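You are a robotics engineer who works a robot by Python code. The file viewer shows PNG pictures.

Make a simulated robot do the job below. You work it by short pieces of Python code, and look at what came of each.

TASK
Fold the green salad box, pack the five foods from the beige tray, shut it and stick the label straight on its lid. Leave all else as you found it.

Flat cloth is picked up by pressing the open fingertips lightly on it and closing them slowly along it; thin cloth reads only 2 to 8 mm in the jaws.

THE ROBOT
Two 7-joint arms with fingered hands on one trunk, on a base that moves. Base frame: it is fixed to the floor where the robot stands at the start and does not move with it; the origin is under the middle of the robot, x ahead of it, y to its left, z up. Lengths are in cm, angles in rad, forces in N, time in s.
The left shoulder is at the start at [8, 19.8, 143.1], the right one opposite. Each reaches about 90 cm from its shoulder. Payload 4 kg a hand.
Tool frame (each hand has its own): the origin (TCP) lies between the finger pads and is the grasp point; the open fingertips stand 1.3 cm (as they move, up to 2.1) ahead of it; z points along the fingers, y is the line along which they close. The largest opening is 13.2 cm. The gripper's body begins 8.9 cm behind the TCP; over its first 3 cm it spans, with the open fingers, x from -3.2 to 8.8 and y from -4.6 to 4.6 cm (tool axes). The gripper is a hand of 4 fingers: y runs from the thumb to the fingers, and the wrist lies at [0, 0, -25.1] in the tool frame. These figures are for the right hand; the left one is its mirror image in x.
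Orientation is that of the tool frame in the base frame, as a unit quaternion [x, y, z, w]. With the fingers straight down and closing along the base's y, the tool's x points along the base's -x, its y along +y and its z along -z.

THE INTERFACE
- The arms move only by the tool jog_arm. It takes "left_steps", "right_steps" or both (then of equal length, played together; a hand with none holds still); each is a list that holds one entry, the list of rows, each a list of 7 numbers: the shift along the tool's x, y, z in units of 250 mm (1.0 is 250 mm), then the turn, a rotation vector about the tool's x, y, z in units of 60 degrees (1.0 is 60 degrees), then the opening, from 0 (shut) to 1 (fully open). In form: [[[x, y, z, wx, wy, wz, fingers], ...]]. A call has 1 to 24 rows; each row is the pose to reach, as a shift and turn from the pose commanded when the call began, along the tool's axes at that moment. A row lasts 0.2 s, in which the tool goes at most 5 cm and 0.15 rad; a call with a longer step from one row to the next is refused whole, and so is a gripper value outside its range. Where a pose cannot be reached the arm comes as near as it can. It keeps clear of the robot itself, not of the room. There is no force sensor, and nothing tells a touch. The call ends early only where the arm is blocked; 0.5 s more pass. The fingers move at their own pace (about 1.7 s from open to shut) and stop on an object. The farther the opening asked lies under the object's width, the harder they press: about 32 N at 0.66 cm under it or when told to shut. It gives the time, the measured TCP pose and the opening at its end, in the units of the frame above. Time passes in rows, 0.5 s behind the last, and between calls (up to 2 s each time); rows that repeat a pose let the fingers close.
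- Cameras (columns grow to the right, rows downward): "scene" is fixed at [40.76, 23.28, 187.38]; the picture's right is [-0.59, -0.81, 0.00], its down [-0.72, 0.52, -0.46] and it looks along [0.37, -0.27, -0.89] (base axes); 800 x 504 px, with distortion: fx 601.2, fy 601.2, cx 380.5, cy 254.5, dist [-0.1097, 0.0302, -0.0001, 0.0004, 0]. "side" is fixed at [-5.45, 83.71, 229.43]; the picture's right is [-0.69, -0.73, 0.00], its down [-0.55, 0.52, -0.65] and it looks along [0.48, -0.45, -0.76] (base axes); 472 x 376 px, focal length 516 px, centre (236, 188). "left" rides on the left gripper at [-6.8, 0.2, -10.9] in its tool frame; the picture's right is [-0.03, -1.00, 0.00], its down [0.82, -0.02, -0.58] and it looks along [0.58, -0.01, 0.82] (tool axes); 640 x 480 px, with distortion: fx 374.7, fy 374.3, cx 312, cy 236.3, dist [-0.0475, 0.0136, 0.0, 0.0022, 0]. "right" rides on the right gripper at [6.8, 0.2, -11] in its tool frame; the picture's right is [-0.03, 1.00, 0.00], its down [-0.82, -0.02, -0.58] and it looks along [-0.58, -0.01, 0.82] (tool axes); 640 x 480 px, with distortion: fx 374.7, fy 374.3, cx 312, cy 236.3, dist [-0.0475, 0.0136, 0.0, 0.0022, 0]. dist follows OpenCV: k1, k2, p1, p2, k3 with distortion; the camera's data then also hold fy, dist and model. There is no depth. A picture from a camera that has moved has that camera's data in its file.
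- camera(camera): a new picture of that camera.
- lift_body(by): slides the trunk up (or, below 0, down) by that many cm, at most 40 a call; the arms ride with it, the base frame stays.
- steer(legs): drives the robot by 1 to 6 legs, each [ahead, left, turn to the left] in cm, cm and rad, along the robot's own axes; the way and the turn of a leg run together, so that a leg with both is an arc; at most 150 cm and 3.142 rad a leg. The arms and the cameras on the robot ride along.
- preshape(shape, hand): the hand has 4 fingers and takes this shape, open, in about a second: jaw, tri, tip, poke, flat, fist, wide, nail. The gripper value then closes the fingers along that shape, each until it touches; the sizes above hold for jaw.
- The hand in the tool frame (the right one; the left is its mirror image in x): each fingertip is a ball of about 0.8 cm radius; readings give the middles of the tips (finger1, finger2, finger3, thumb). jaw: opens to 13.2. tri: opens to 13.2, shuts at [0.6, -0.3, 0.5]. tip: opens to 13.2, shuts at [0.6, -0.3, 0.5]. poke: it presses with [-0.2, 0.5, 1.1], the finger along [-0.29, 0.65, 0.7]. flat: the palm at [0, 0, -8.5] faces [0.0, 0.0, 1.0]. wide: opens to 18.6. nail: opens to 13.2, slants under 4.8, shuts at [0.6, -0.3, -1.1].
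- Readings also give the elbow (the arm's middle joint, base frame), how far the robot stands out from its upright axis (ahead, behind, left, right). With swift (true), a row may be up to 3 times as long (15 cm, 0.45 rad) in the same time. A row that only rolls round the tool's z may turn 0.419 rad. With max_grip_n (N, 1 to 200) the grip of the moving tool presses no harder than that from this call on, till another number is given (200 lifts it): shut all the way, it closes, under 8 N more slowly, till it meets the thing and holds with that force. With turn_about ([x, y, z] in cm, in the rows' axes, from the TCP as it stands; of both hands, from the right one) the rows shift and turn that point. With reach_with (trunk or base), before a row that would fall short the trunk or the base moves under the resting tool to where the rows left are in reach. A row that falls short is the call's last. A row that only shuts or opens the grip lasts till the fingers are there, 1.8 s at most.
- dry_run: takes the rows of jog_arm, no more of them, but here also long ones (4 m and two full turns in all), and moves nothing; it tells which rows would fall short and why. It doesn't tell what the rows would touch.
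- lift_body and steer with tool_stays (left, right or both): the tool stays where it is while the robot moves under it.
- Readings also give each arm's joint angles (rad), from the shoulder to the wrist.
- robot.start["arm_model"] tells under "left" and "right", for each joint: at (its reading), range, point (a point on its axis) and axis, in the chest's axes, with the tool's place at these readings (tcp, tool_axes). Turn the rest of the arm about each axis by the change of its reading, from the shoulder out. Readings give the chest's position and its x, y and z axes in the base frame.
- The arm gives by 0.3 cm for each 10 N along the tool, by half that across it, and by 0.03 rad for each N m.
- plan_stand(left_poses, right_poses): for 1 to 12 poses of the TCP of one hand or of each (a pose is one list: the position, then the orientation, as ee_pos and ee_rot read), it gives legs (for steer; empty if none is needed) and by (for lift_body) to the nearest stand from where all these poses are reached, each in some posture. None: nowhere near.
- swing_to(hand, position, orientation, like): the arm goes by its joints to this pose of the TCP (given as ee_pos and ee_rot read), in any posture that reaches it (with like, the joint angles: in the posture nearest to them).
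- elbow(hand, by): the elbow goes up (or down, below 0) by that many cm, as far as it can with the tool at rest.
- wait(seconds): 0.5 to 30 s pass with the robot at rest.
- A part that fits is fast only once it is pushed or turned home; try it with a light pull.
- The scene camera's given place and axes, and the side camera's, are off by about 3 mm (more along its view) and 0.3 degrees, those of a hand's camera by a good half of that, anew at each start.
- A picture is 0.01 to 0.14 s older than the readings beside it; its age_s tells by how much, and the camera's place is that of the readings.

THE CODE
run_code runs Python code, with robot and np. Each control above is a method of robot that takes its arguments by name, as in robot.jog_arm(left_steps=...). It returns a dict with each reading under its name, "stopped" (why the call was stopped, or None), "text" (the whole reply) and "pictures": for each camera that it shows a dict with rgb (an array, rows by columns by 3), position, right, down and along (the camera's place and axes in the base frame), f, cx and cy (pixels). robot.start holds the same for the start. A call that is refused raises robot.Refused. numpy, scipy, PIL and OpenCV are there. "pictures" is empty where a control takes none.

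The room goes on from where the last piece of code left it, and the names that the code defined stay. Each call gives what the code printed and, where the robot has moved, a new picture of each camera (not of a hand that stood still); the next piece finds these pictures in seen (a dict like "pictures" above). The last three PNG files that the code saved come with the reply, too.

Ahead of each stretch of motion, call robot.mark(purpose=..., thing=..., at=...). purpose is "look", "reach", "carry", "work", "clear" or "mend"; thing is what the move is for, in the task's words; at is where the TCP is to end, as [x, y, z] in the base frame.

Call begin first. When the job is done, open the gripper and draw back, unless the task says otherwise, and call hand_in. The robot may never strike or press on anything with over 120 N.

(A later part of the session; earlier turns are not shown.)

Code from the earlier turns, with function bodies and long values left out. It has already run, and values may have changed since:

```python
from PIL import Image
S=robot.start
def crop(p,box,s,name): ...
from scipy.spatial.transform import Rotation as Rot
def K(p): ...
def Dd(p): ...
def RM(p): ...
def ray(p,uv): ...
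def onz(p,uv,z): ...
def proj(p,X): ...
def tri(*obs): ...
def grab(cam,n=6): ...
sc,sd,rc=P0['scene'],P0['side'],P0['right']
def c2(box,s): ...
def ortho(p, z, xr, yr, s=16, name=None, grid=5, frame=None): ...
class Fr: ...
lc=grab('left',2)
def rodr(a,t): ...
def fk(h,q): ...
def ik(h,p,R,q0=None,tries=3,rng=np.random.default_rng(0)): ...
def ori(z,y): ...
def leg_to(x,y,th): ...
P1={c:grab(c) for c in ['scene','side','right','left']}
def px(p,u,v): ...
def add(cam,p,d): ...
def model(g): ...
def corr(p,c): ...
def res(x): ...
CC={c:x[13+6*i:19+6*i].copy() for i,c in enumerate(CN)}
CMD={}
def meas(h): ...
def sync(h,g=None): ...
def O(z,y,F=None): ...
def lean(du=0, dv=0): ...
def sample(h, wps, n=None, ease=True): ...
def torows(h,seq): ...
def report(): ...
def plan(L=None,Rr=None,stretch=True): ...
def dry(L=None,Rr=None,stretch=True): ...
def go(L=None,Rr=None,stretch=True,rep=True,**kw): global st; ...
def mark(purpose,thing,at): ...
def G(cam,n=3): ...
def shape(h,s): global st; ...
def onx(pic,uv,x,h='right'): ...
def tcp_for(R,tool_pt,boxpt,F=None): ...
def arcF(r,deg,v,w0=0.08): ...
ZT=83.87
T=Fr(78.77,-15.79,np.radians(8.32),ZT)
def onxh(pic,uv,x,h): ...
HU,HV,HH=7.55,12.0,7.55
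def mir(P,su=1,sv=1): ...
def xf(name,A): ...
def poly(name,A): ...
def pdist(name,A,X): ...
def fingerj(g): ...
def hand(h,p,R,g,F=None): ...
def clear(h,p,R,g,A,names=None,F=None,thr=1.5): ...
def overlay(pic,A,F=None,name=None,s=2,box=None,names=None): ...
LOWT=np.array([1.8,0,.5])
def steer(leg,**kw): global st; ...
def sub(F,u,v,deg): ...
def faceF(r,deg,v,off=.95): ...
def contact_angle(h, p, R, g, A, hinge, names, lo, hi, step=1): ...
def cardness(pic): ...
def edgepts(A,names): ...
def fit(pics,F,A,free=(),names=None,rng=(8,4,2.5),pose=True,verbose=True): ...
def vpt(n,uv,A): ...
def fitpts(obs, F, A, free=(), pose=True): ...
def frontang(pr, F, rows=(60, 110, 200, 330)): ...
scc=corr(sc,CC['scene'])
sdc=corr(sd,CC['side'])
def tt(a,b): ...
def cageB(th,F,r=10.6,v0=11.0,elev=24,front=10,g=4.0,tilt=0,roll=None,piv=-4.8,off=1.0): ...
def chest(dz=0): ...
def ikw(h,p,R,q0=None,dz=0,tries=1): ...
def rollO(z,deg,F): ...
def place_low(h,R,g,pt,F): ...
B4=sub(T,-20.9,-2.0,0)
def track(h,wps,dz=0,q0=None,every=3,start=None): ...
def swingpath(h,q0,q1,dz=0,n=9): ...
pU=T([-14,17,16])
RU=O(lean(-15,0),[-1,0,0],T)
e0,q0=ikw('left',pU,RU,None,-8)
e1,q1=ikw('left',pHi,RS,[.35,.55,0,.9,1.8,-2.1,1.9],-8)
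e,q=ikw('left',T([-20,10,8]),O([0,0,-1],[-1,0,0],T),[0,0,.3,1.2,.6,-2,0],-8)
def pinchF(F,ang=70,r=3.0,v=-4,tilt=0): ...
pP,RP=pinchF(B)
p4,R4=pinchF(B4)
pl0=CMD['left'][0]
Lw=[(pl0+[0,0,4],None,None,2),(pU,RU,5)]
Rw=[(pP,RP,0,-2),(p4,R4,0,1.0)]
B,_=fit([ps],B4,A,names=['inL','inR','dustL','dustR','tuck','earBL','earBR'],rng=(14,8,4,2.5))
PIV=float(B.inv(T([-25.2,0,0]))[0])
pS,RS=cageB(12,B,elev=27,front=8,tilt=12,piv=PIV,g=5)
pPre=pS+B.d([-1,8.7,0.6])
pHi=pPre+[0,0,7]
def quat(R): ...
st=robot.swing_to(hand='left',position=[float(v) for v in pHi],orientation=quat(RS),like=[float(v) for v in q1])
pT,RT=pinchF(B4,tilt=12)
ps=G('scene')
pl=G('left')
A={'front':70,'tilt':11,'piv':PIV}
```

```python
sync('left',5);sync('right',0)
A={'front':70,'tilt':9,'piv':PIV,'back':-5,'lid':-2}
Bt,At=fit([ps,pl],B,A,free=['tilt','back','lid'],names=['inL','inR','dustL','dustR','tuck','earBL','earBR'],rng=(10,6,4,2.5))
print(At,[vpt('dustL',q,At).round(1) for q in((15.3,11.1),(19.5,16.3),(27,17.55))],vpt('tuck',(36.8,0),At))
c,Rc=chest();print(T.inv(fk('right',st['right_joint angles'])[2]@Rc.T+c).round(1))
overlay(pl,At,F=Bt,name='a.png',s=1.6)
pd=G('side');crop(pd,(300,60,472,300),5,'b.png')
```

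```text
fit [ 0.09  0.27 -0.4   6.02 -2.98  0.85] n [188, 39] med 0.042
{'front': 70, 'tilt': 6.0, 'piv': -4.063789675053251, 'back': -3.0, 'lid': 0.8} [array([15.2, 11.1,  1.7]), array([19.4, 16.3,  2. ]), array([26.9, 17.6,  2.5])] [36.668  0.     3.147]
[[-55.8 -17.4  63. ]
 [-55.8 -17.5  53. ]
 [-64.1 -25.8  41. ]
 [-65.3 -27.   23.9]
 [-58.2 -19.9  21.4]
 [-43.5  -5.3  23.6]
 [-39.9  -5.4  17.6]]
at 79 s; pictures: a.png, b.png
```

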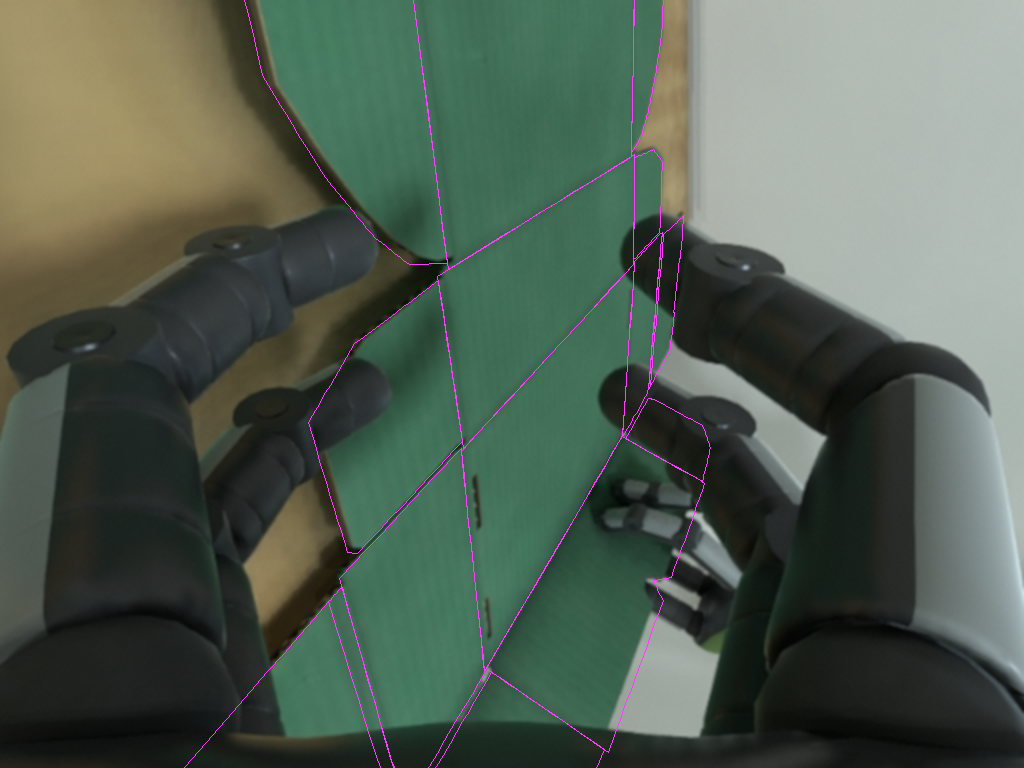

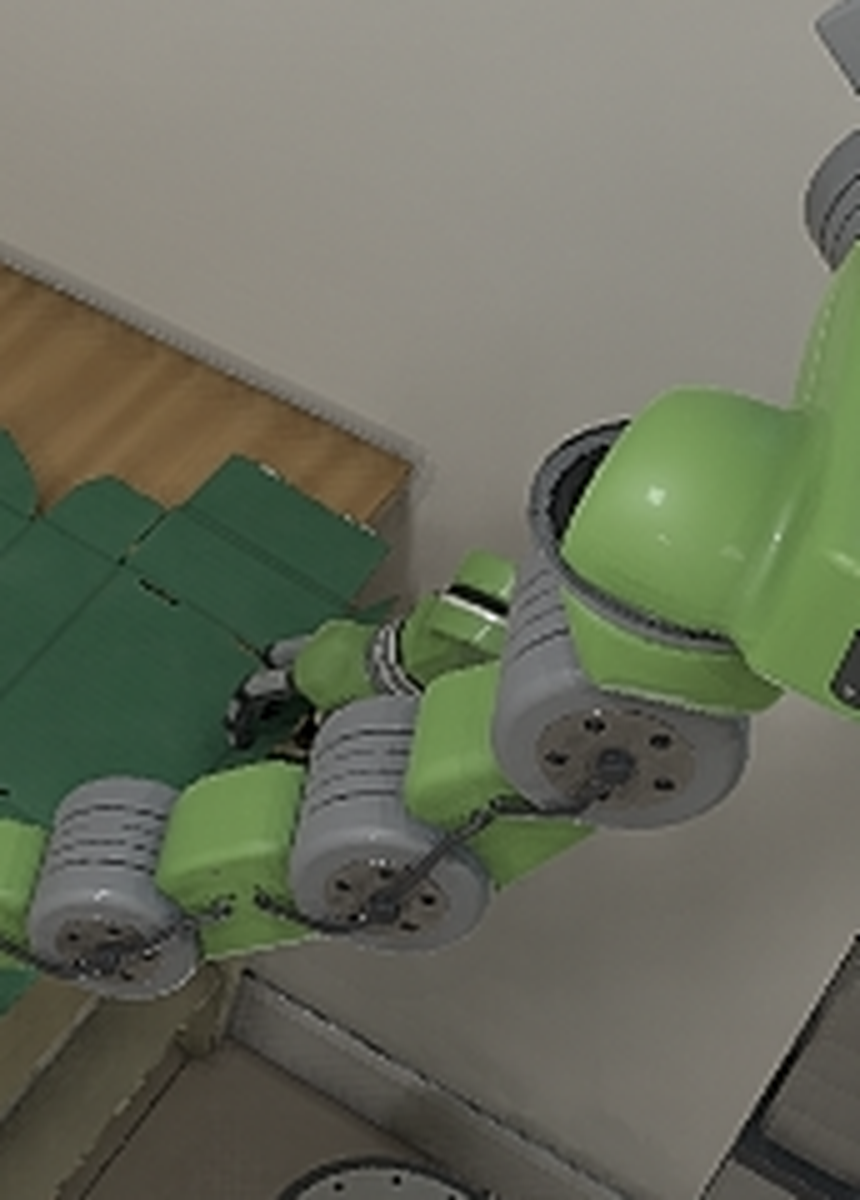

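```python
pr=G('right');p,R=meas('right');print(B.inv(pr['position'])-B.inv(p+R@np.array([6.8,.2,-11])))
B=Bt
pS,RS=cageB(12,B,elev=27,front=8,tilt=12,piv=PIV,g=5)
pPre=pS+B.d([-1,8.7,0.0])
p,R,_=CMD['right']
mark('work','green salad box',p+B.d([-.2,0,-.7]))
go([(pPre,RS,5,.6)],[(p+B.d([-.2,0,-.7]),B.R@rodr([0,1,0],np.radians(3))@B.R.T@R,0,-4)])
print(st['stands out'],st['chest axes'],st['chest position'])
ps=G('scene');pl=G('left')
Bt,At=fit([ps,pl],B,{**At,'tilt':12},free=['tilt','back','lid'],names=['inL','inR','dustL','dustR','tuck','earBL','earBR'],rng=(10,6,4,2.5))
print(At,[vpt('dustL',q,At).round(1) for q in((15.3,11.1),(19.5,16.3),(27,17.55))])
overlay(pl,At,F=Bt,name='a.png',s=1.6)
```

```text
[ 0.048 -0.043 -0.011]
STOPPED clock: 79.8
left_ee_pos: [71.47, 0.29, 91.26]
left_ee_rot: [-0.021, 0.85, -0.508, 0.135]
left_gripper_width: 4.97
left_shape: jaw
left_fingertips: [[-1.81, 3.25, 0.52], [1.82, 3.28, 0.51], [1.83, -3.36, 0.56], [-1.86, -3.3, 0.47]]
left_joint angles: [0.36, 0.489, 0.157, 0.782, 1.789, -2.096, 1.82]
left_elbow: [38.66, 7.54, 110.7]
right_ee_pos: [49.2, -26.01, 85.55]
right_ee_rot: [0.734, -0.628, 0.172, -0.19]
right_gripper_width: 0.0
right_shape: jaw
right_fingertips: [[1.82, 0.59, 0.46], [-1.83, 0.64, 0.52], [-1.71, -0.7, 0.37], [1.77, -0.55, 0.48]]
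right_joint angles: [-0.782, -0.771, 0.466, 1.981, 2.307, 1.56, 0.34]
right_elbow: [18.23, -52.34, 107.53]
left joints allow a turn about the tool's z of: [4.712, -1.222]
right joints allow a turn about the tool's z of: [2.618, -3.491]
trunk travel left (down, up): [-77.9, 6.1]
robot x, y, heading: [15.23, -23.3, 0.138]
stands out: [66.7, 27.5, 42.9, 36.1]
chest position: [15.74, -22.86, 136.92]
chest axes: [[0.9902, 0.1398, -0.0035], [-0.1398, 0.9902, -0.0036], [0.003, 0.004, 1.0]]
stopped in row 4 (right hand): the arm was blocked; the commanded pose is now the measured one
left tcp [16.13 18.63  7.39] err [-0.1   0.03  0.56] rot [-0.2 -0.  -0. ] w 4.97 q [ 0.36  0.49  0.16  0.78  1.79 -2.1   1.82]
   tips [[18.52, 19.73, 4.71], [14.97, 19.64, 3.93], [13.84, 16.52, 9.68], [17.45, 16.75, 10.44]]
right tcp [-9.7  -4.18  1.68] err [-0.3  -0.23  0.16] rot [-0.2 -1.4  0.3] w 0.0 q [-0.78 -0.77  0.47  1.98  2.31  1.56  0.34]
   tips [[-9.97, -6.01, 1.01], [-10.01, -2.36, 0.89], [-8.92, -2.46, 1.68], [-8.97, -5.95, 1.56]]
clock 79.8 stopped stopped in row 4 (right hand): the arm was blocked; the commanded pose is now the measured one trunk [-77.9, 6.1]
[66.7, 27.5, 42.9, 36.1] [[0.9902, 0.1398, -0.0035], [-0.1398, 0.9902, -0.0036], [0.003, 0.004, 1.0]] [15.74, -22.86, 136.92]
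fit [-0.58 -0.08  0.49 14.38 -2.68 -0.7 ] n [188, 18] med 0.051
{'front': 70, 'tilt': 14.4, 'piv': -4.063789675053251, 'back': -2.7, 'lid': -0.7} [array([14.7, 11.1,  4.6]), array([18.9, 16.3,  5.4]), array([26.2, 17.6,  6.8])]
at 80 s; pictures: scene, right, left, side, a.png
```

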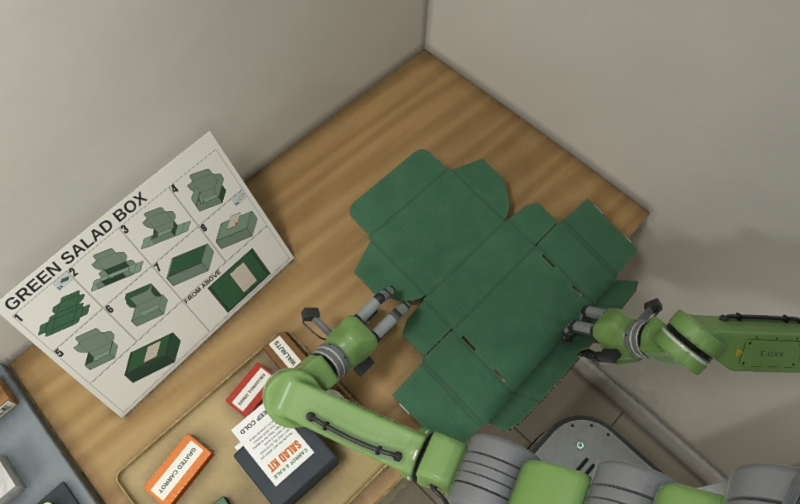

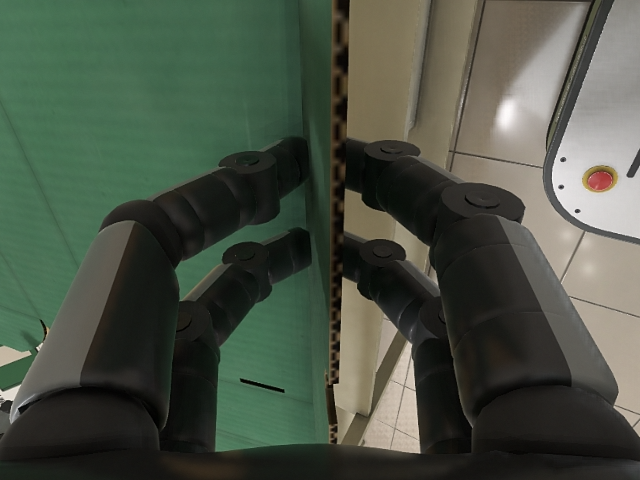

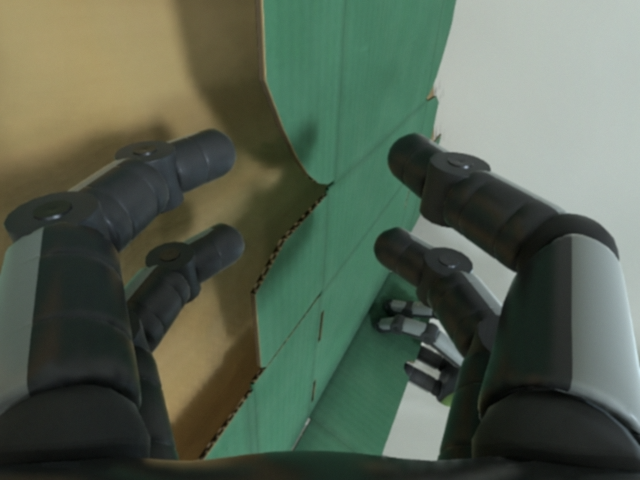

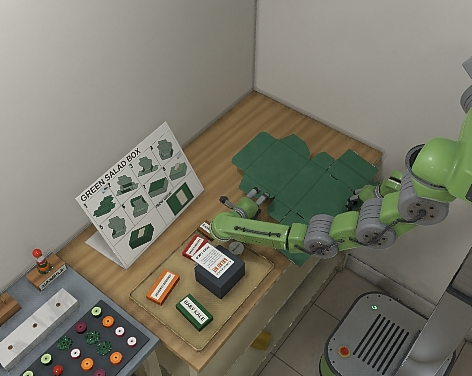

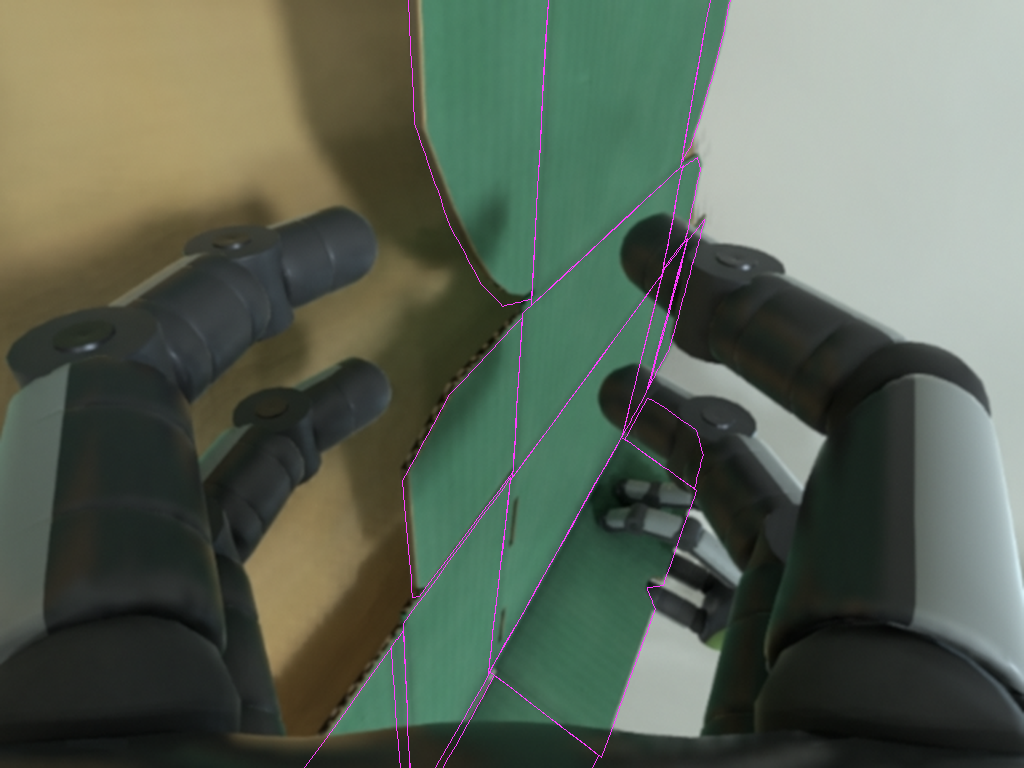

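```python
sync('left',5);sync('right',0)
lcc=corr(lc,CC['left']);l1=corr(P1['left'],CC['left']);rcc=corr(rc,CC['right'])
a=ortho(lcc,-ZT,(-130,-30),(-60,10),8,None,grid=10,frame=T);b=ortho(rcc,-ZT,(-100,0),(-60,10),8,None,grid=10,frame=T)
c=ortho(l1,-ZT,(-160,-60),(-60,10),8,None,grid=10,frame=T)
Image.fromarray(np.hstack([a,b,c])).save('a.png')
d=ortho(scc,-ZT,(-80,0),(-60,10),8,None,grid=10,frame=T);e=ortho(sdc,-ZT,(-80,0),(-60,10),8,None,grid=10,frame=T)
Image.fromarray(np.hstack([d,e])).save('b.png')
crop(lc,(400,0,640,300),3,'c.png')
```

```text
at 80 s; pictures: a.png, b.png, c.png
```

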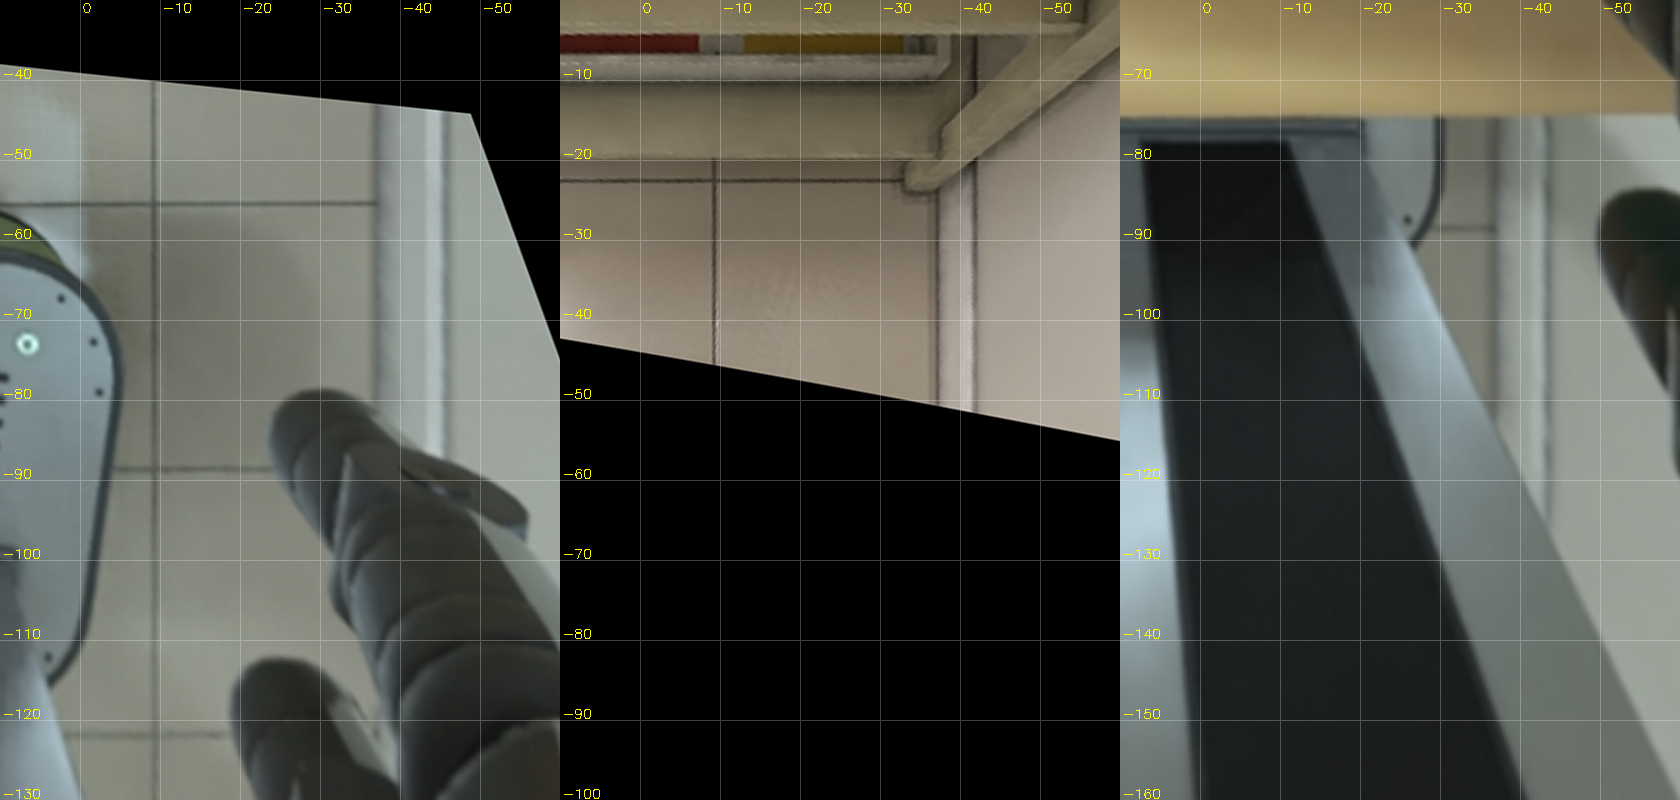

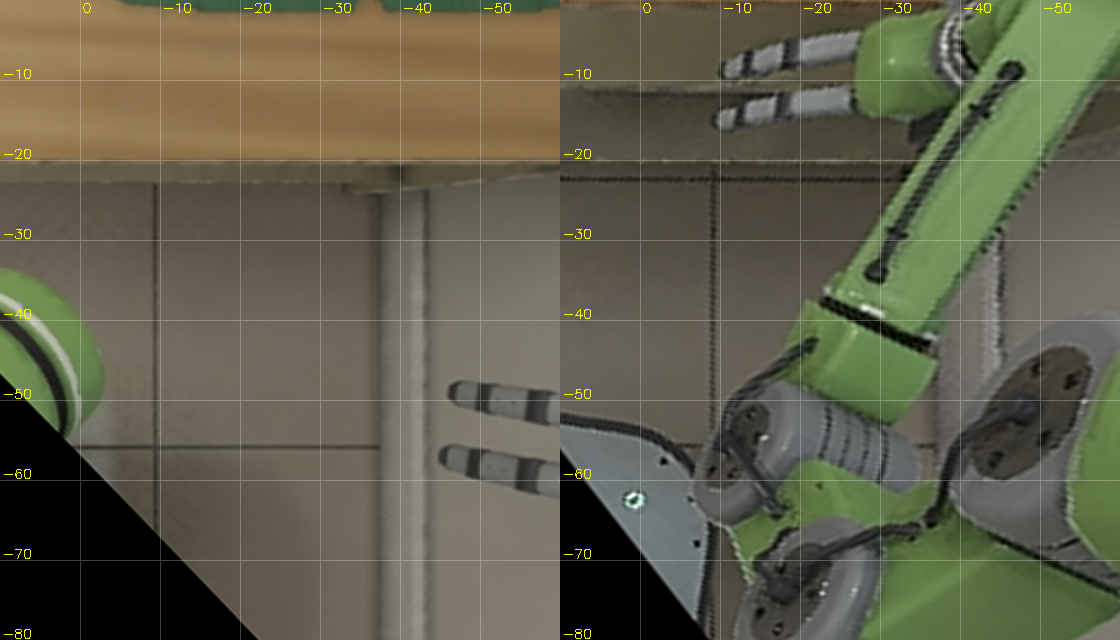

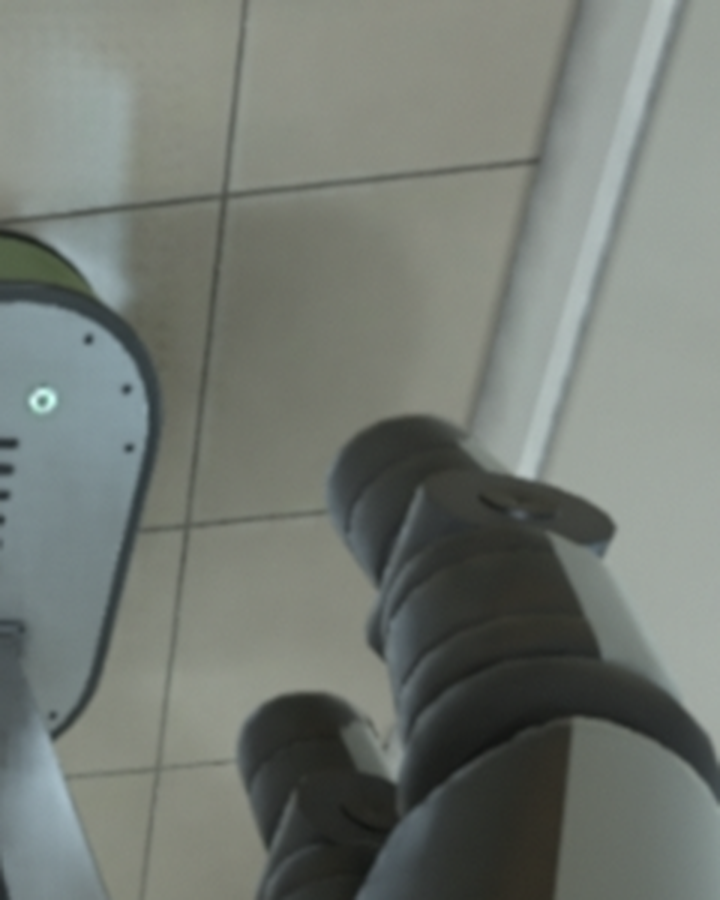

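```python
B=Bt
pS,RS=cageB(9.5,B,elev=26,front=8,tilt=14.4,piv=PIV,g=5,r=10.6)
print(clear('left',pS,RS,5,At))
B5=sub(T,-16.0,-2.0,0)
pS2,RS2=cageB(21,B5,elev=26,front=9,g=5)
X,r,lab=hand('left',pS2,RS2,5,B5);print((X[:,2]-r).min(),ikw('left',pS2,RS2))
p5,R5=pinchF(B5,tilt=0);p5=p5+[0,0,.1]
pm=CMD['right'][0]+B.d([.7,0,1.35])
dry([(pS,RS,5,1.8),(pS2,RS2,5)],[(pm,R5,0),(p5,R5,0)])
mark('reach','back wall of the green salad box',pS)
if go([(pS+B.d([0,4,0]),RS,5,1.8),(pS,RS,5,1.2)]):
    mark('carry','green salad box',p5)
    go([(pS+B.d([.6,0,-.2]),RS,5,-3),(pS2,RS2,5,-5)],[(pm,R5,0,-3),(p5,R5,0,-5)])
print(st['stands out'],st['chest axes'],st['right_elbow'])
```

```text
{'back': (0.94, 'F3.0'), 'lid': (0.42, 'F3.0'), 'earBL': (0.29, 'F0.8'), 'dustL': (-0.7, 'F0.8')}
1.1797876562781568 (np.float64(0.00015997251101969163), array([ 0.166,  0.824, -0.096,  0.471,  1.661, -1.696,  1.336]))
7 rows: every row is in reach
left fingertips at the last pose, as now bent (base frame): [[80.9, -6.7, 87.7], [77.6, -7.1, 86.4], [75.8, -10.3, 91.9], [79.3, -9.9, 93.2]]
right fingertips at the last pose, as now bent (base frame): [[55.2, -27.3, 86.1], [54.7, -23.7, 86.1], [55.9, -23.6, 86.7], [56.3, -27.1, 86.5]]
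left tcp [17.38 10.05  7.12] err [0.06 0.09 0.23] rot [-0.  -0.1 -0.4] w 5.01 q [ 0.19  0.4   0.19  0.86  1.72 -1.89  1.86]
   tips [[19.63, 11.14, 4.32], [16.06, 10.97, 3.69], [15.22, 7.95, 9.55], [18.85, 8.25, 10.15]]
right tcp [-9.17 -4.03  1.72] err [-0.01 -0.01  0.04] rot [ 0.2  0.1 -0.3] w 0.0 q [-0.78 -0.77  0.47  1.98  2.31  1.56  0.34]
   tips [[-9.47, -5.85, 1.05], [-9.45, -2.2, 0.93], [-8.36, -2.32, 1.73], [-8.51, -5.81, 1.67]]
clock 81.5 stopped None trunk [-77.9, 6.1]
left tcp [22.42  9.31  6.16] err [ 0.09 -0.19  0.25] rot [ 0.1 -0.1 -0. ] w 5.03 q [ 0.17  0.79 -0.06  0.49  1.67 -1.71  1.36]
   tips [[25.24, 10.28, 3.82], [21.9, 10.41, 2.58], [19.66, 7.35, 8.03], [23.11, 7.33, 9.35]]
right tcp [-2.91 -4.26  3.07] err [ 0.09 -0.02  0.05] rot [ 0.6 -0.1 -0.3] w 0.0 q [-0.49 -0.57  0.61  1.8   2.4   1.84 -0.1 ]
   tips [[-3.33, -6.06, 2.42], [-3.31, -2.41, 2.38], [-2.1, -2.56, 2.98], [-2.28, -6.04, 2.88]]
clock 83.7 stopped None trunk [-77.9, 6.1]
[71.8, 27.5, 33.3, 31.7] [[0.9902, 0.1396, -0.0021], [-0.1396, 0.9902, -0.0004], [0.002, 0.0007, 1.0]] [22.28, -44.68, 106.19]
at 84 s; pictures: scene, right, left, side
```

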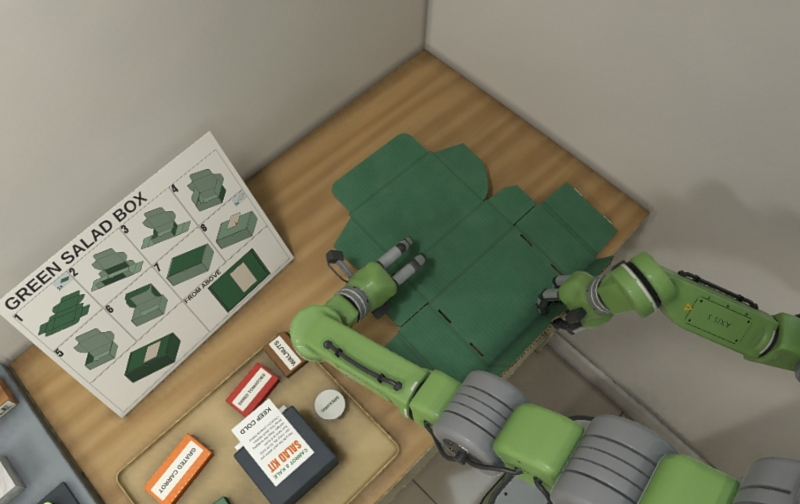

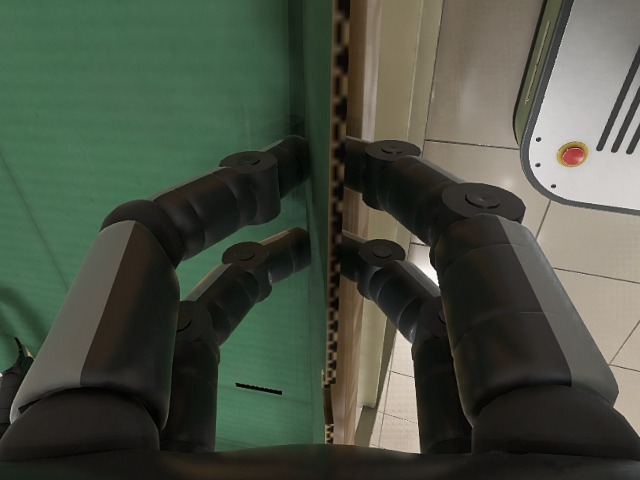

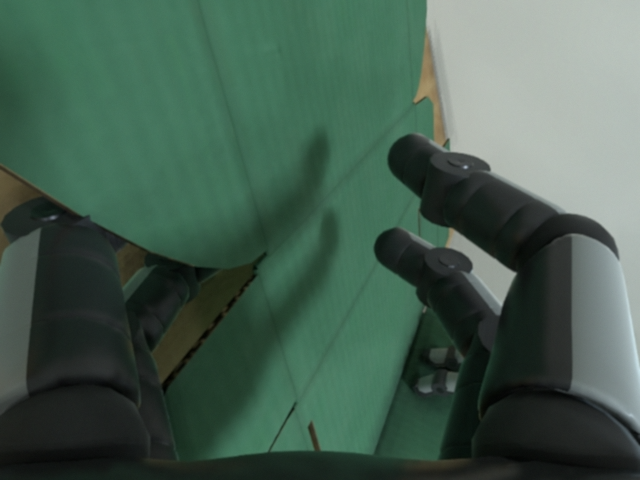

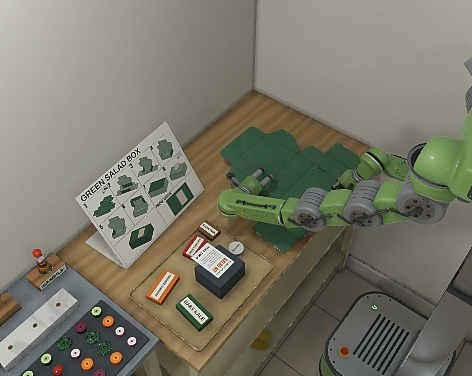

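```python
ps=G('scene');pl=G('left')
Bt,At=fit([ps,pl],B5,{'front':70,'piv':-HU,'tilt':9,'back':0,'lid':0},free=['tilt','back','lid'],names=['inL','inR','dustL','dustR','tuck','earBL','earBR'],rng=(10,6,4,2.5))
B=Bt;print(At)
RH=O(lean(-45,0),[0,1,0]);gH=4
pH=tcp_for(RH,LOWT,[-0.8,1.0,1.3])
def chk(h,wps,A,names=None,thr=.6,step=1,F=None):
    for i,(p,R,g) in enumerate(sample(h,wps)[::step]):
        c=clear(h,p,R,g,A,names,thr=thr,F=F)
        if c: print(i*step,(F or B).inv(p).round(1),c)
p0,R0,_=CMD['right']
Rw=[(p0-R0[:,2]*.5,R0,3,-2),(p0-R0[:,2]*7.5,R0,4,2.5),(pH+B.d([-1.5,-1,8.5]),RH,gH),(pH+[0,0,1.5],RH,gH,2),(pH,RH,gH,.7)]
chk('right',Rw,At,['front','earFR','earFL']);print('flat');chk('right',Rw,{'front':70},['front','earFR','earFL'])
r=dry(None,Rw);print(track('right',Rw))
```

```text
fit [ 0.46  0.02 -1.09  9.51 -1.75  0.84] n [149, 19] med 0.071
{'front': 70, 'piv': -7.55, 'tilt': 9.5, 'back': -1.7, 'lid': 0.8}
0 [-9.  -4.2  3.3] {'front': (0.4, 'F3.0')}
20 [0.1 1.  4.3] {'front': (0.58, 'cam')}
21 [0.1 1.  3.6] {'front': (0.46, 'cam')}
22 [0.1 1.  2.9] {'front': (0.56, 'cam')}
flat
0 [-9.  -4.2  3.3] {'front': (0.28, 'T3.0')}
8 [-8.1 -2.8 10.5] {'front': (0.55, 'F3.0')}
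9 [-7.3 -2.5 10.6] {'front': (0.46, 'F3.0')}
23 rows: every row is in reach
right fingertips at the last pose, as now bent (base frame): [[62.7, -18.7, 85.1], [65.3, -18.4, 87.6], [65.4, -19.7, 87.7], [62.8, -19.9, 85.2]]
(0.0, array([-0.66, -0.31,  0.27,  1.75,  2.26,  1.3 ,  1.97]))
at 84 s; pictures: scene, side
```

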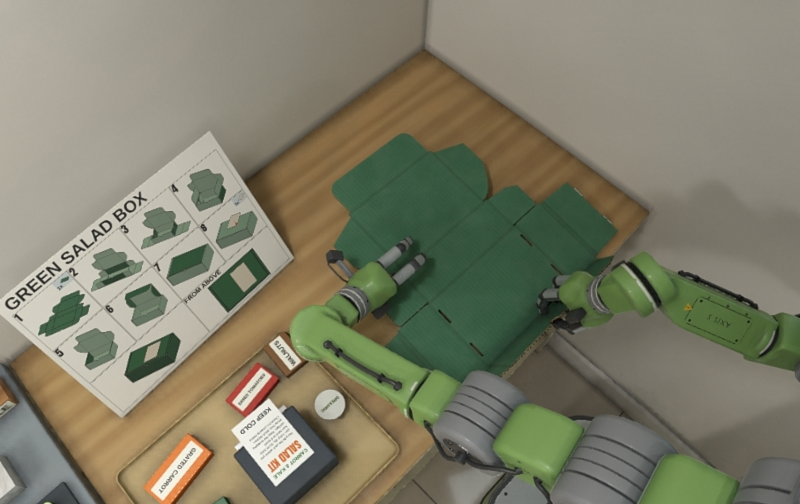

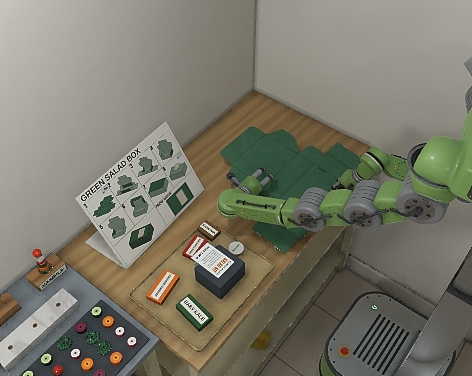

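```python
pH=tcp_for(RH,LOWT,[-1.2,1.0,1.4])
Rw=[(p0-R0[:,2]*.3,R0,3,-2),(p0-R0[:,2]*8.3,R0,4,2.5),(pH+B.d([-1.5,-1,9]),RH,gH),(pH+[0,0,1.6],RH,gH,2.2),(pH-[0,0,.75],RH,gH,.7)]
mark('reach','green salad box',pH)
go(None,Rw,max_grip_n=200)
ps=G('scene');pl=G('left');pr=G('right')
Bt,At=fit([ps],B,{'front':70,'back':20,'lid':0},names=['inL','inR'],rng=(10,6,4,2.5))
Bt,At=fit([ps,pr],Bt,At,free=['back','lid'],names=['inL','inR','dustL','dustR','tuck','earBL','earBR'],rng=(14,10,6,4,2.5))
B=Bt;print(At);overlay(ps,At,name='b.png',s=3,box=(300,90,680,440))
```

```text
left tcp [15.78  9.81  6.09] err [-0.21 -0.42  0.18] rot [-0.1  0.1  0.1] w 5.08 q [ 0.17  0.8  -0.06  0.48  1.67 -1.71  1.36]
   tips [[18.63, 11.03, 3.58], [15.3, 10.87, 2.32], [13.09, 7.78, 7.98], [16.54, 7.86, 9.28]]
right tcp [0.13 0.71 3.05] err [ 0.41 -0.29  0.77] rot [ 0.4 -0.5 -0.4] w 4.1 q [-0.66 -0.3   0.22  1.78  2.26  1.29  1.98]
   tips [[-0.8, 3.27, 1.54], [1.77, 3.5, 4.05], [1.73, -2.06, 3.97], [-0.71, -2.05, 1.4]]
clock 90.5 stopped None trunk [-77.9, 6.1]
fit [-0.69 -0.64 -0.46] n [44] med 0.035
fit [ 0.09  0.09 -0.18 13.73  9.31] n [153, 0] med 0.057
{'front': 70, 'back': 13.7, 'lid': 9.3}
at 90 s; pictures: scene, right, side, b.png
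```

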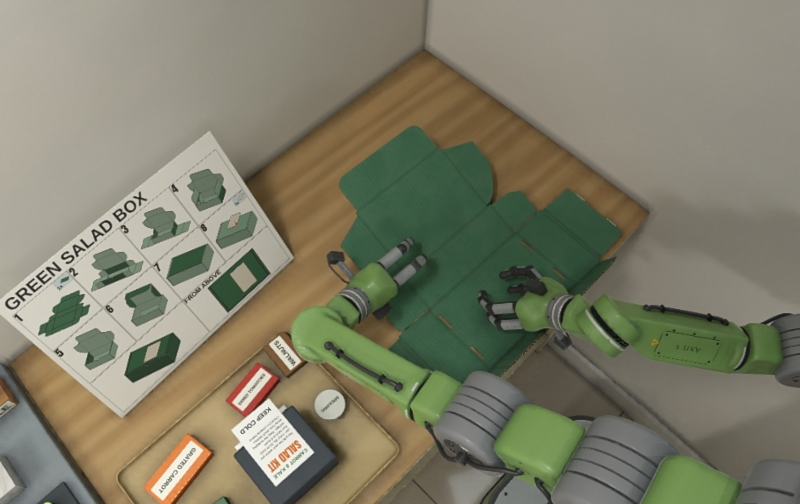

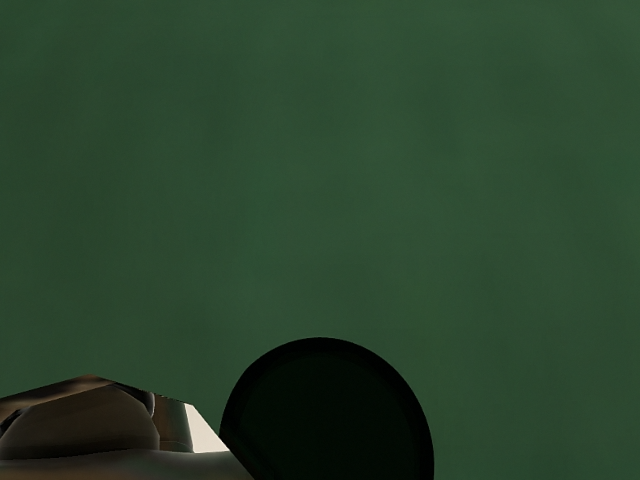

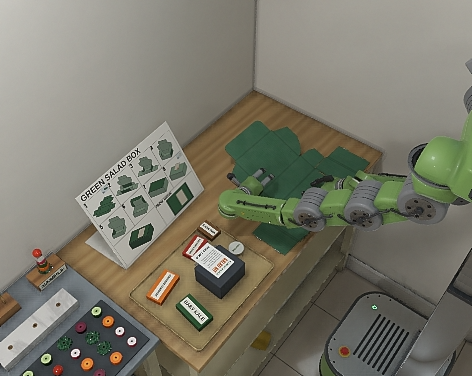

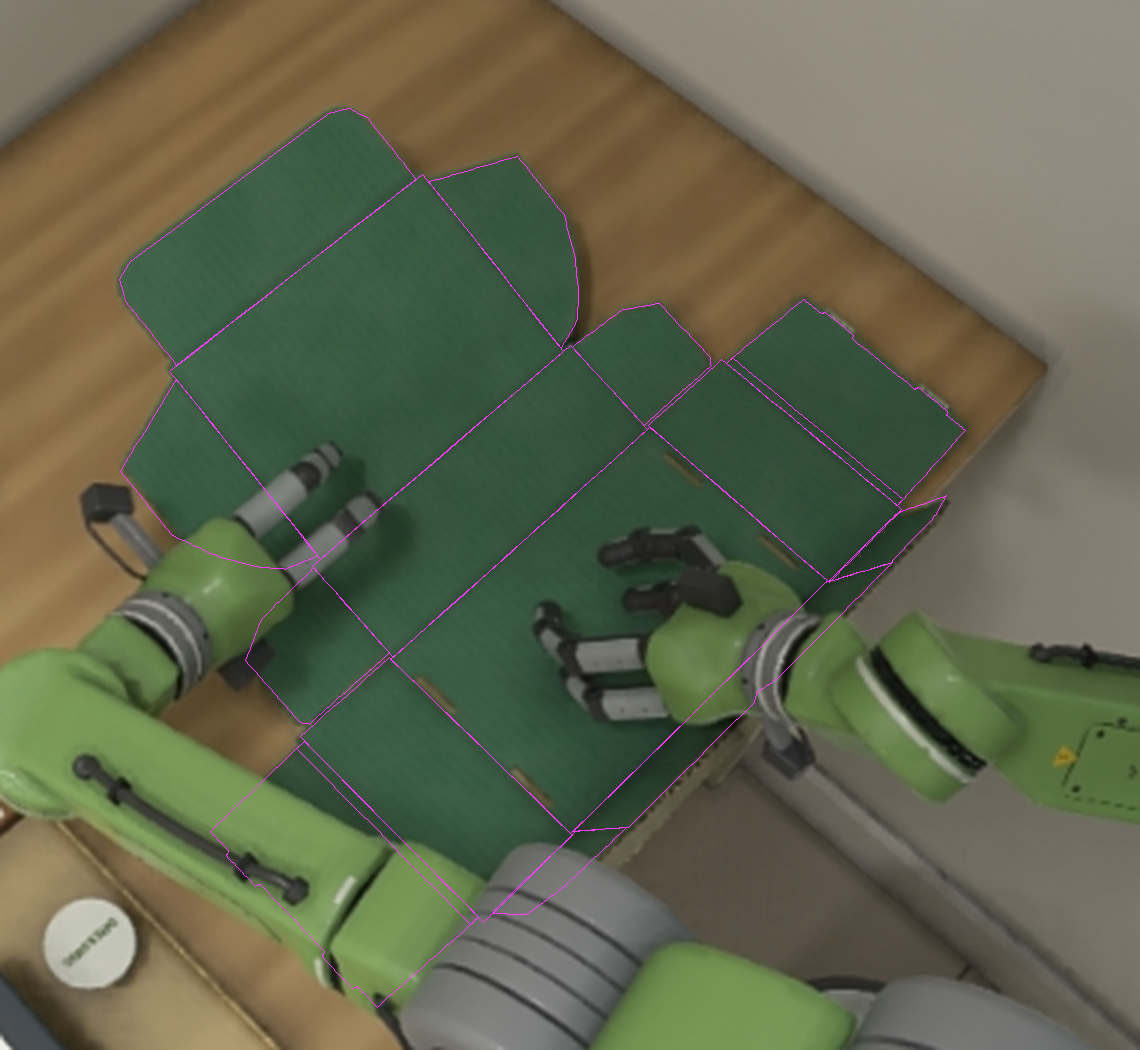

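```python
def intool(p,stt,h):
    q=dict(p);P_=np.array(stt[h+'_ee_pos']);R=Rot.from_quat(stt[h+'_ee_rot']).as_matrix()
    q['position']=R.T@(p['position']-P_)
    for k in('right','down','along'): q[k]=R.T@np.array(p[k])
    return q
print('block',tri((intool(scc,S,'right'),np.array([684,300.])),(intool(ps,st,'right'),c2((300,90),3)(710,590))))
print('cam',tri((intool(scc,S,'right'),np.array([746,371.])),(intool(ps,st,'right'),c2((300,90),3)(790,757))))
KB=[(30,26,9,30),(45,25,10,45),(60,23,11,60),(75,21,12,75),(90,20,12,88),(97,20,12,93)]
W=[(*cageB(th,B,elev=el,front=fr,roll=ro,g=g,r=10.4),g,.9) for (th,el,fr,ro),g in zip(KB,(5,5,4.5,4,4,4))]
r=dry(W)
mark('work','back wall of the green salad box',W[-1][0])
go(W)
ps=G('scene');pl=G('left');pd=G('side')
Bt,At=fit([ps],B,{'front':70,'back':90,'lid':8},names=['inL','inR'],rng=(10,6,4,2.5))
overlay(ps,At,F=Bt,name='b.png',s=3,box=(300,90,680,440));overlay(pl,At,F=Bt,name='a.png',s=1.6)
```

```text
block (array([ -4.419,   0.199, -12.244]), [array([-0.4,  0.3]), array([ 0.4, -0.2])])
cam (array([  7.118,   1.169, -13.054]), [array([ 2. , -1.5]), array([-1.7,  0.7])])
16 rows: every row is in reach
left fingertips at the last pose, as now bent (base frame): [[69.7, -9.5, 96.4], [69.8, -8.3, 93.0], [63.3, -10.1, 92.2], [63.2, -11.4, 95.7]]
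left tcp [ 4.31 10.73 10.62] err [-0.12 -0.26  0.23] rot [ 0.1 -0.2 -0.1] w 4.08 q [ 0.25  0.12  0.2   1.29  1.9  -2.02  0.56]
   tips [[7.07, 10.09, 12.42], [7.37, 11.31, 9.12], [1.72, 10.4, 8.44], [1.47, 9.07, 11.85]]
right tcp [0.59 1.32 2.97] err [ 0.29 -0.24  0.69] rot [ 0.3 -0.7 -0.2] w 3.85 q [-0.66 -0.3   0.23  1.78  2.26  1.29  1.98]
   tips [[-0.35, 3.93, 1.37], [2.18, 4.14, 3.97], [2.22, -1.42, 3.9], [-0.38, -1.34, 1.28]]
clock 94.2 stopped None trunk [-77.9, 6.1]
fit [ 0.13 -0.32 -2.87] n [44] med 0.029
at 94 s; pictures: scene, left, side, b.png, a.png
```

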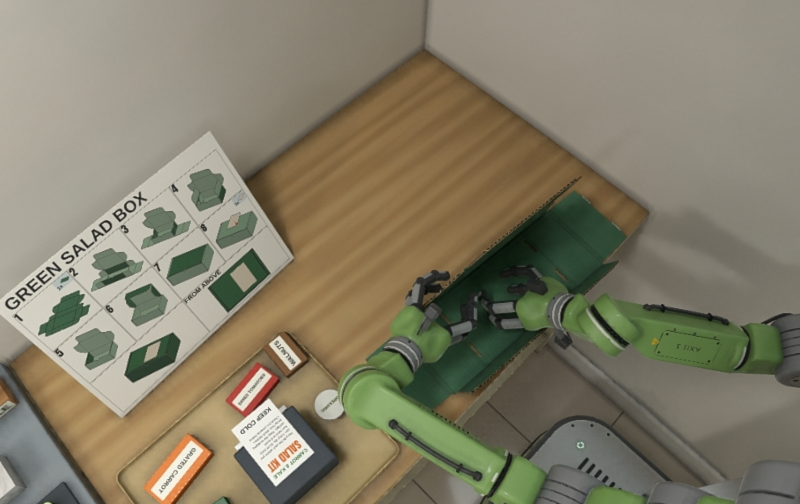

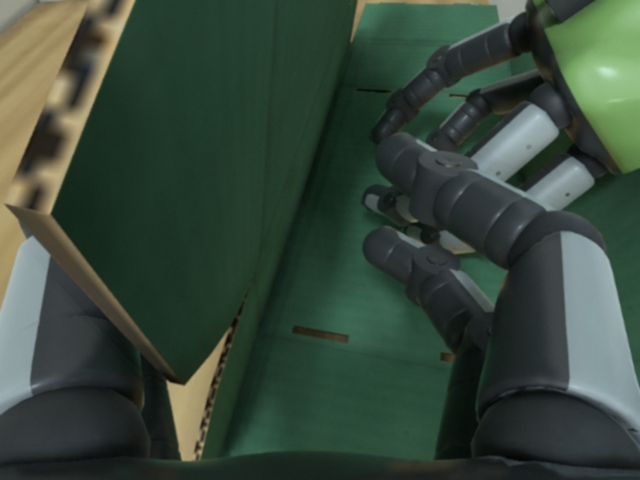

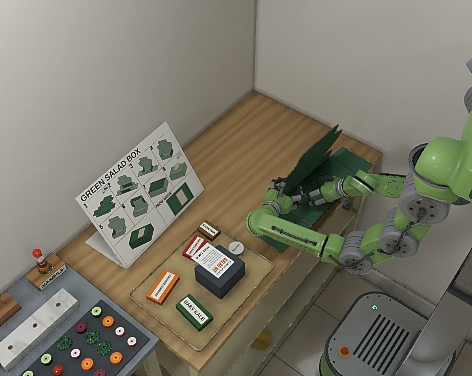

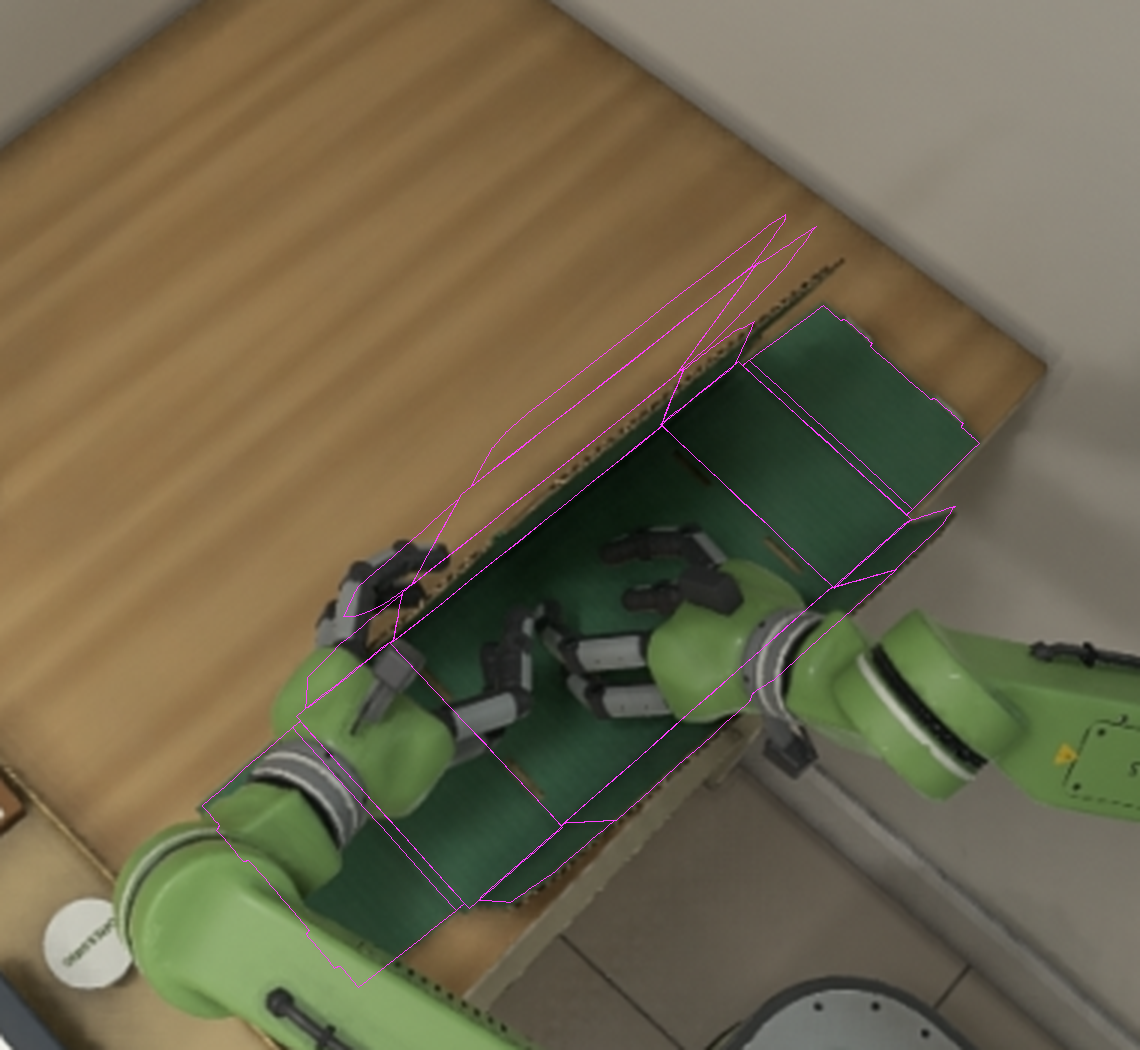

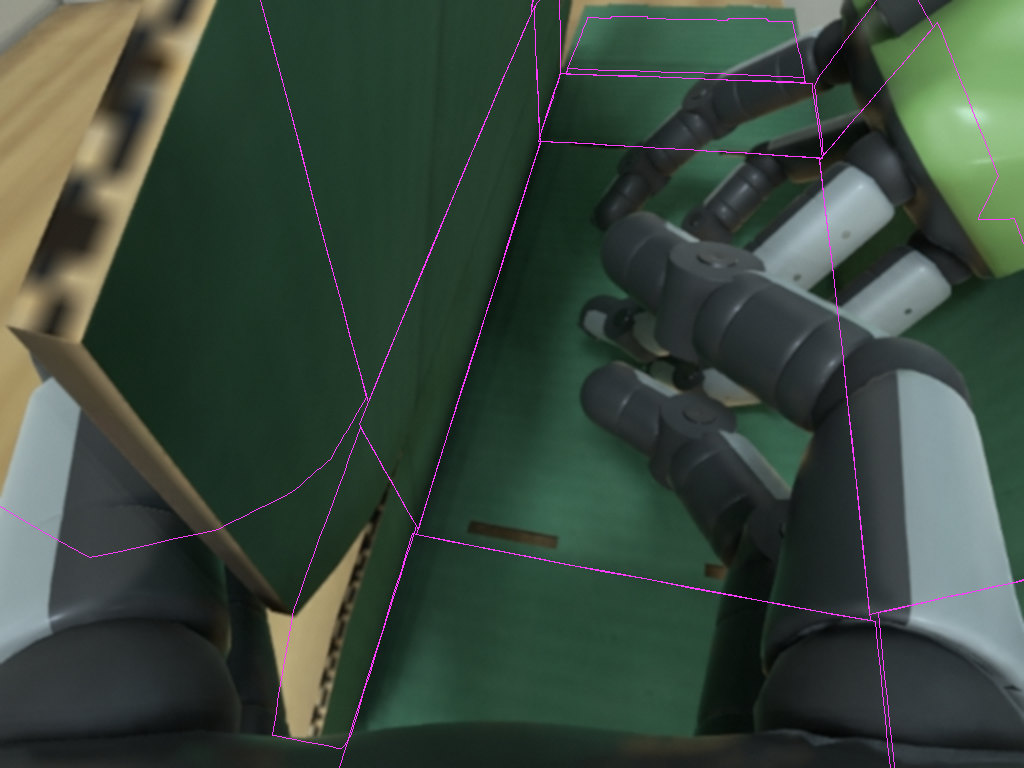

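```python
B=Bt
def hdist(a,b):
    X,r,l=hand('left',*a);Y,s,m=hand('right',*b);D=np.linalg.norm(X[:,None]-Y[None],axis=2)-r[:,None]-s[None];i,j=np.unravel_index(D.argmin(),D.shape);return round(float(D.min()),1),l[i],m[j]
KB=[(105,20,12,99),(115,20,12,107),(125,20,12,114),(133,20,12,120),(139,20,12,124)]
W=[(*cageB(th,B,elev=el,front=fr,roll=ro,g=3,r=10.4,v0=11.1),3,.8) for th,el,fr,ro in KB]
for w,k in zip(W,KB): print(hdist(w[:3],(*meas('right'),4)),clear('left',*w[:3],{'back':k[0]-2,'lid':3,'front':70},thr=.8))
r=dry(W)
mark('work','back wall of the green salad box',W[-1][0])
go(W)
ps=G('scene');pl=G('left')
Bt,At=fit([ps],B,{'front':70,'back':130,'lid':0},names=['inL','inR'],rng=(10,6,4,2.5))
overlay(ps,At,F=Bt,name='b.png',s=3,box=(340,150,700,480));overlay(pl,At,F=Bt,name='a.png',s=1.6)
```

```text
(4.0, 'T3.0', 'F1.4') {'back': (0.46, 'F3.0'), 'lid': (-0.02, 'F3.0'), 'earBL': (0.6, 'F3.0'), 'dustL': (-0.32, 'F3.0')}
(3.0, 'T3.0', 'F1.0') {'back': (0.45, 'F3.0'), 'lid': (-0.04, 'F3.0'), 'earBL': (0.6, 'F3.0'), 'dustL': (-0.37, 'F3.0')}
(2.5, 'T3.0', 'F1.0') {'back': (0.44, 'F3.0'), 'lid': (-0.08, 'F3.0'), 'earBL': (0.59, 'F3.0'), 'dustL': (-0.46, 'F3.0')}
(2.8, 'T3.0', 'F1.0') {'back': (0.44, 'F3.0'), 'lid': (-0.1, 'F3.0'), 'earBL': (0.59, 'F3.0'), 'dustL': (-0.51, 'F3.0')}
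(2.8, 'F3.0', 'F1.0') {'back': (0.44, 'F3.0'), 'lid': (-0.13, 'F3.0'), 'earBL': (0.59, 'F3.0'), 'dustL': (-0.57, 'F3.0')}
9 rows: every row is in reach
left fingertips at the last pose, as now bent (base frame): [[62.5, -10.8, 93.4], [64.2, -9.3, 90.6], [59.6, -9.4, 87.6], [57.7, -11.0, 90.3]]
left tcp [-1.65 11.38  6.95] err [ 0.01 -0.23  0.37] rot [ 0.2 -0.6 -0.3] w 3.16 q [ 0.3   0.04  0.15  1.35  1.94 -2.12 -0.  ]
   tips [[-0.46, 10.13, 9.49], [1.74, 11.53, 6.96], [-2.56, 11.74, 4.14], [-4.46, 10.26, 7.03]]
right tcp [0.37 1.72 3.05] err [ 0.3  -0.17  0.77] rot [ 0.5 -0.7 -0.1] w 3.93 q [-0.66 -0.3   0.22  1.78  2.26  1.29  1.98]
   tips [[-0.74, 4.52, 1.44], [1.82, 4.61, 4.06], [2.14, -0.94, 3.97], [-0.41, -1.0, 1.43]]
clock 96.5 stopped None trunk [-77.9, 6.1]
fit [-0.15  0.25  0.57] n [60] med 0.05
at 96 s; pictures: scene, left, side, b.png, a.png
```

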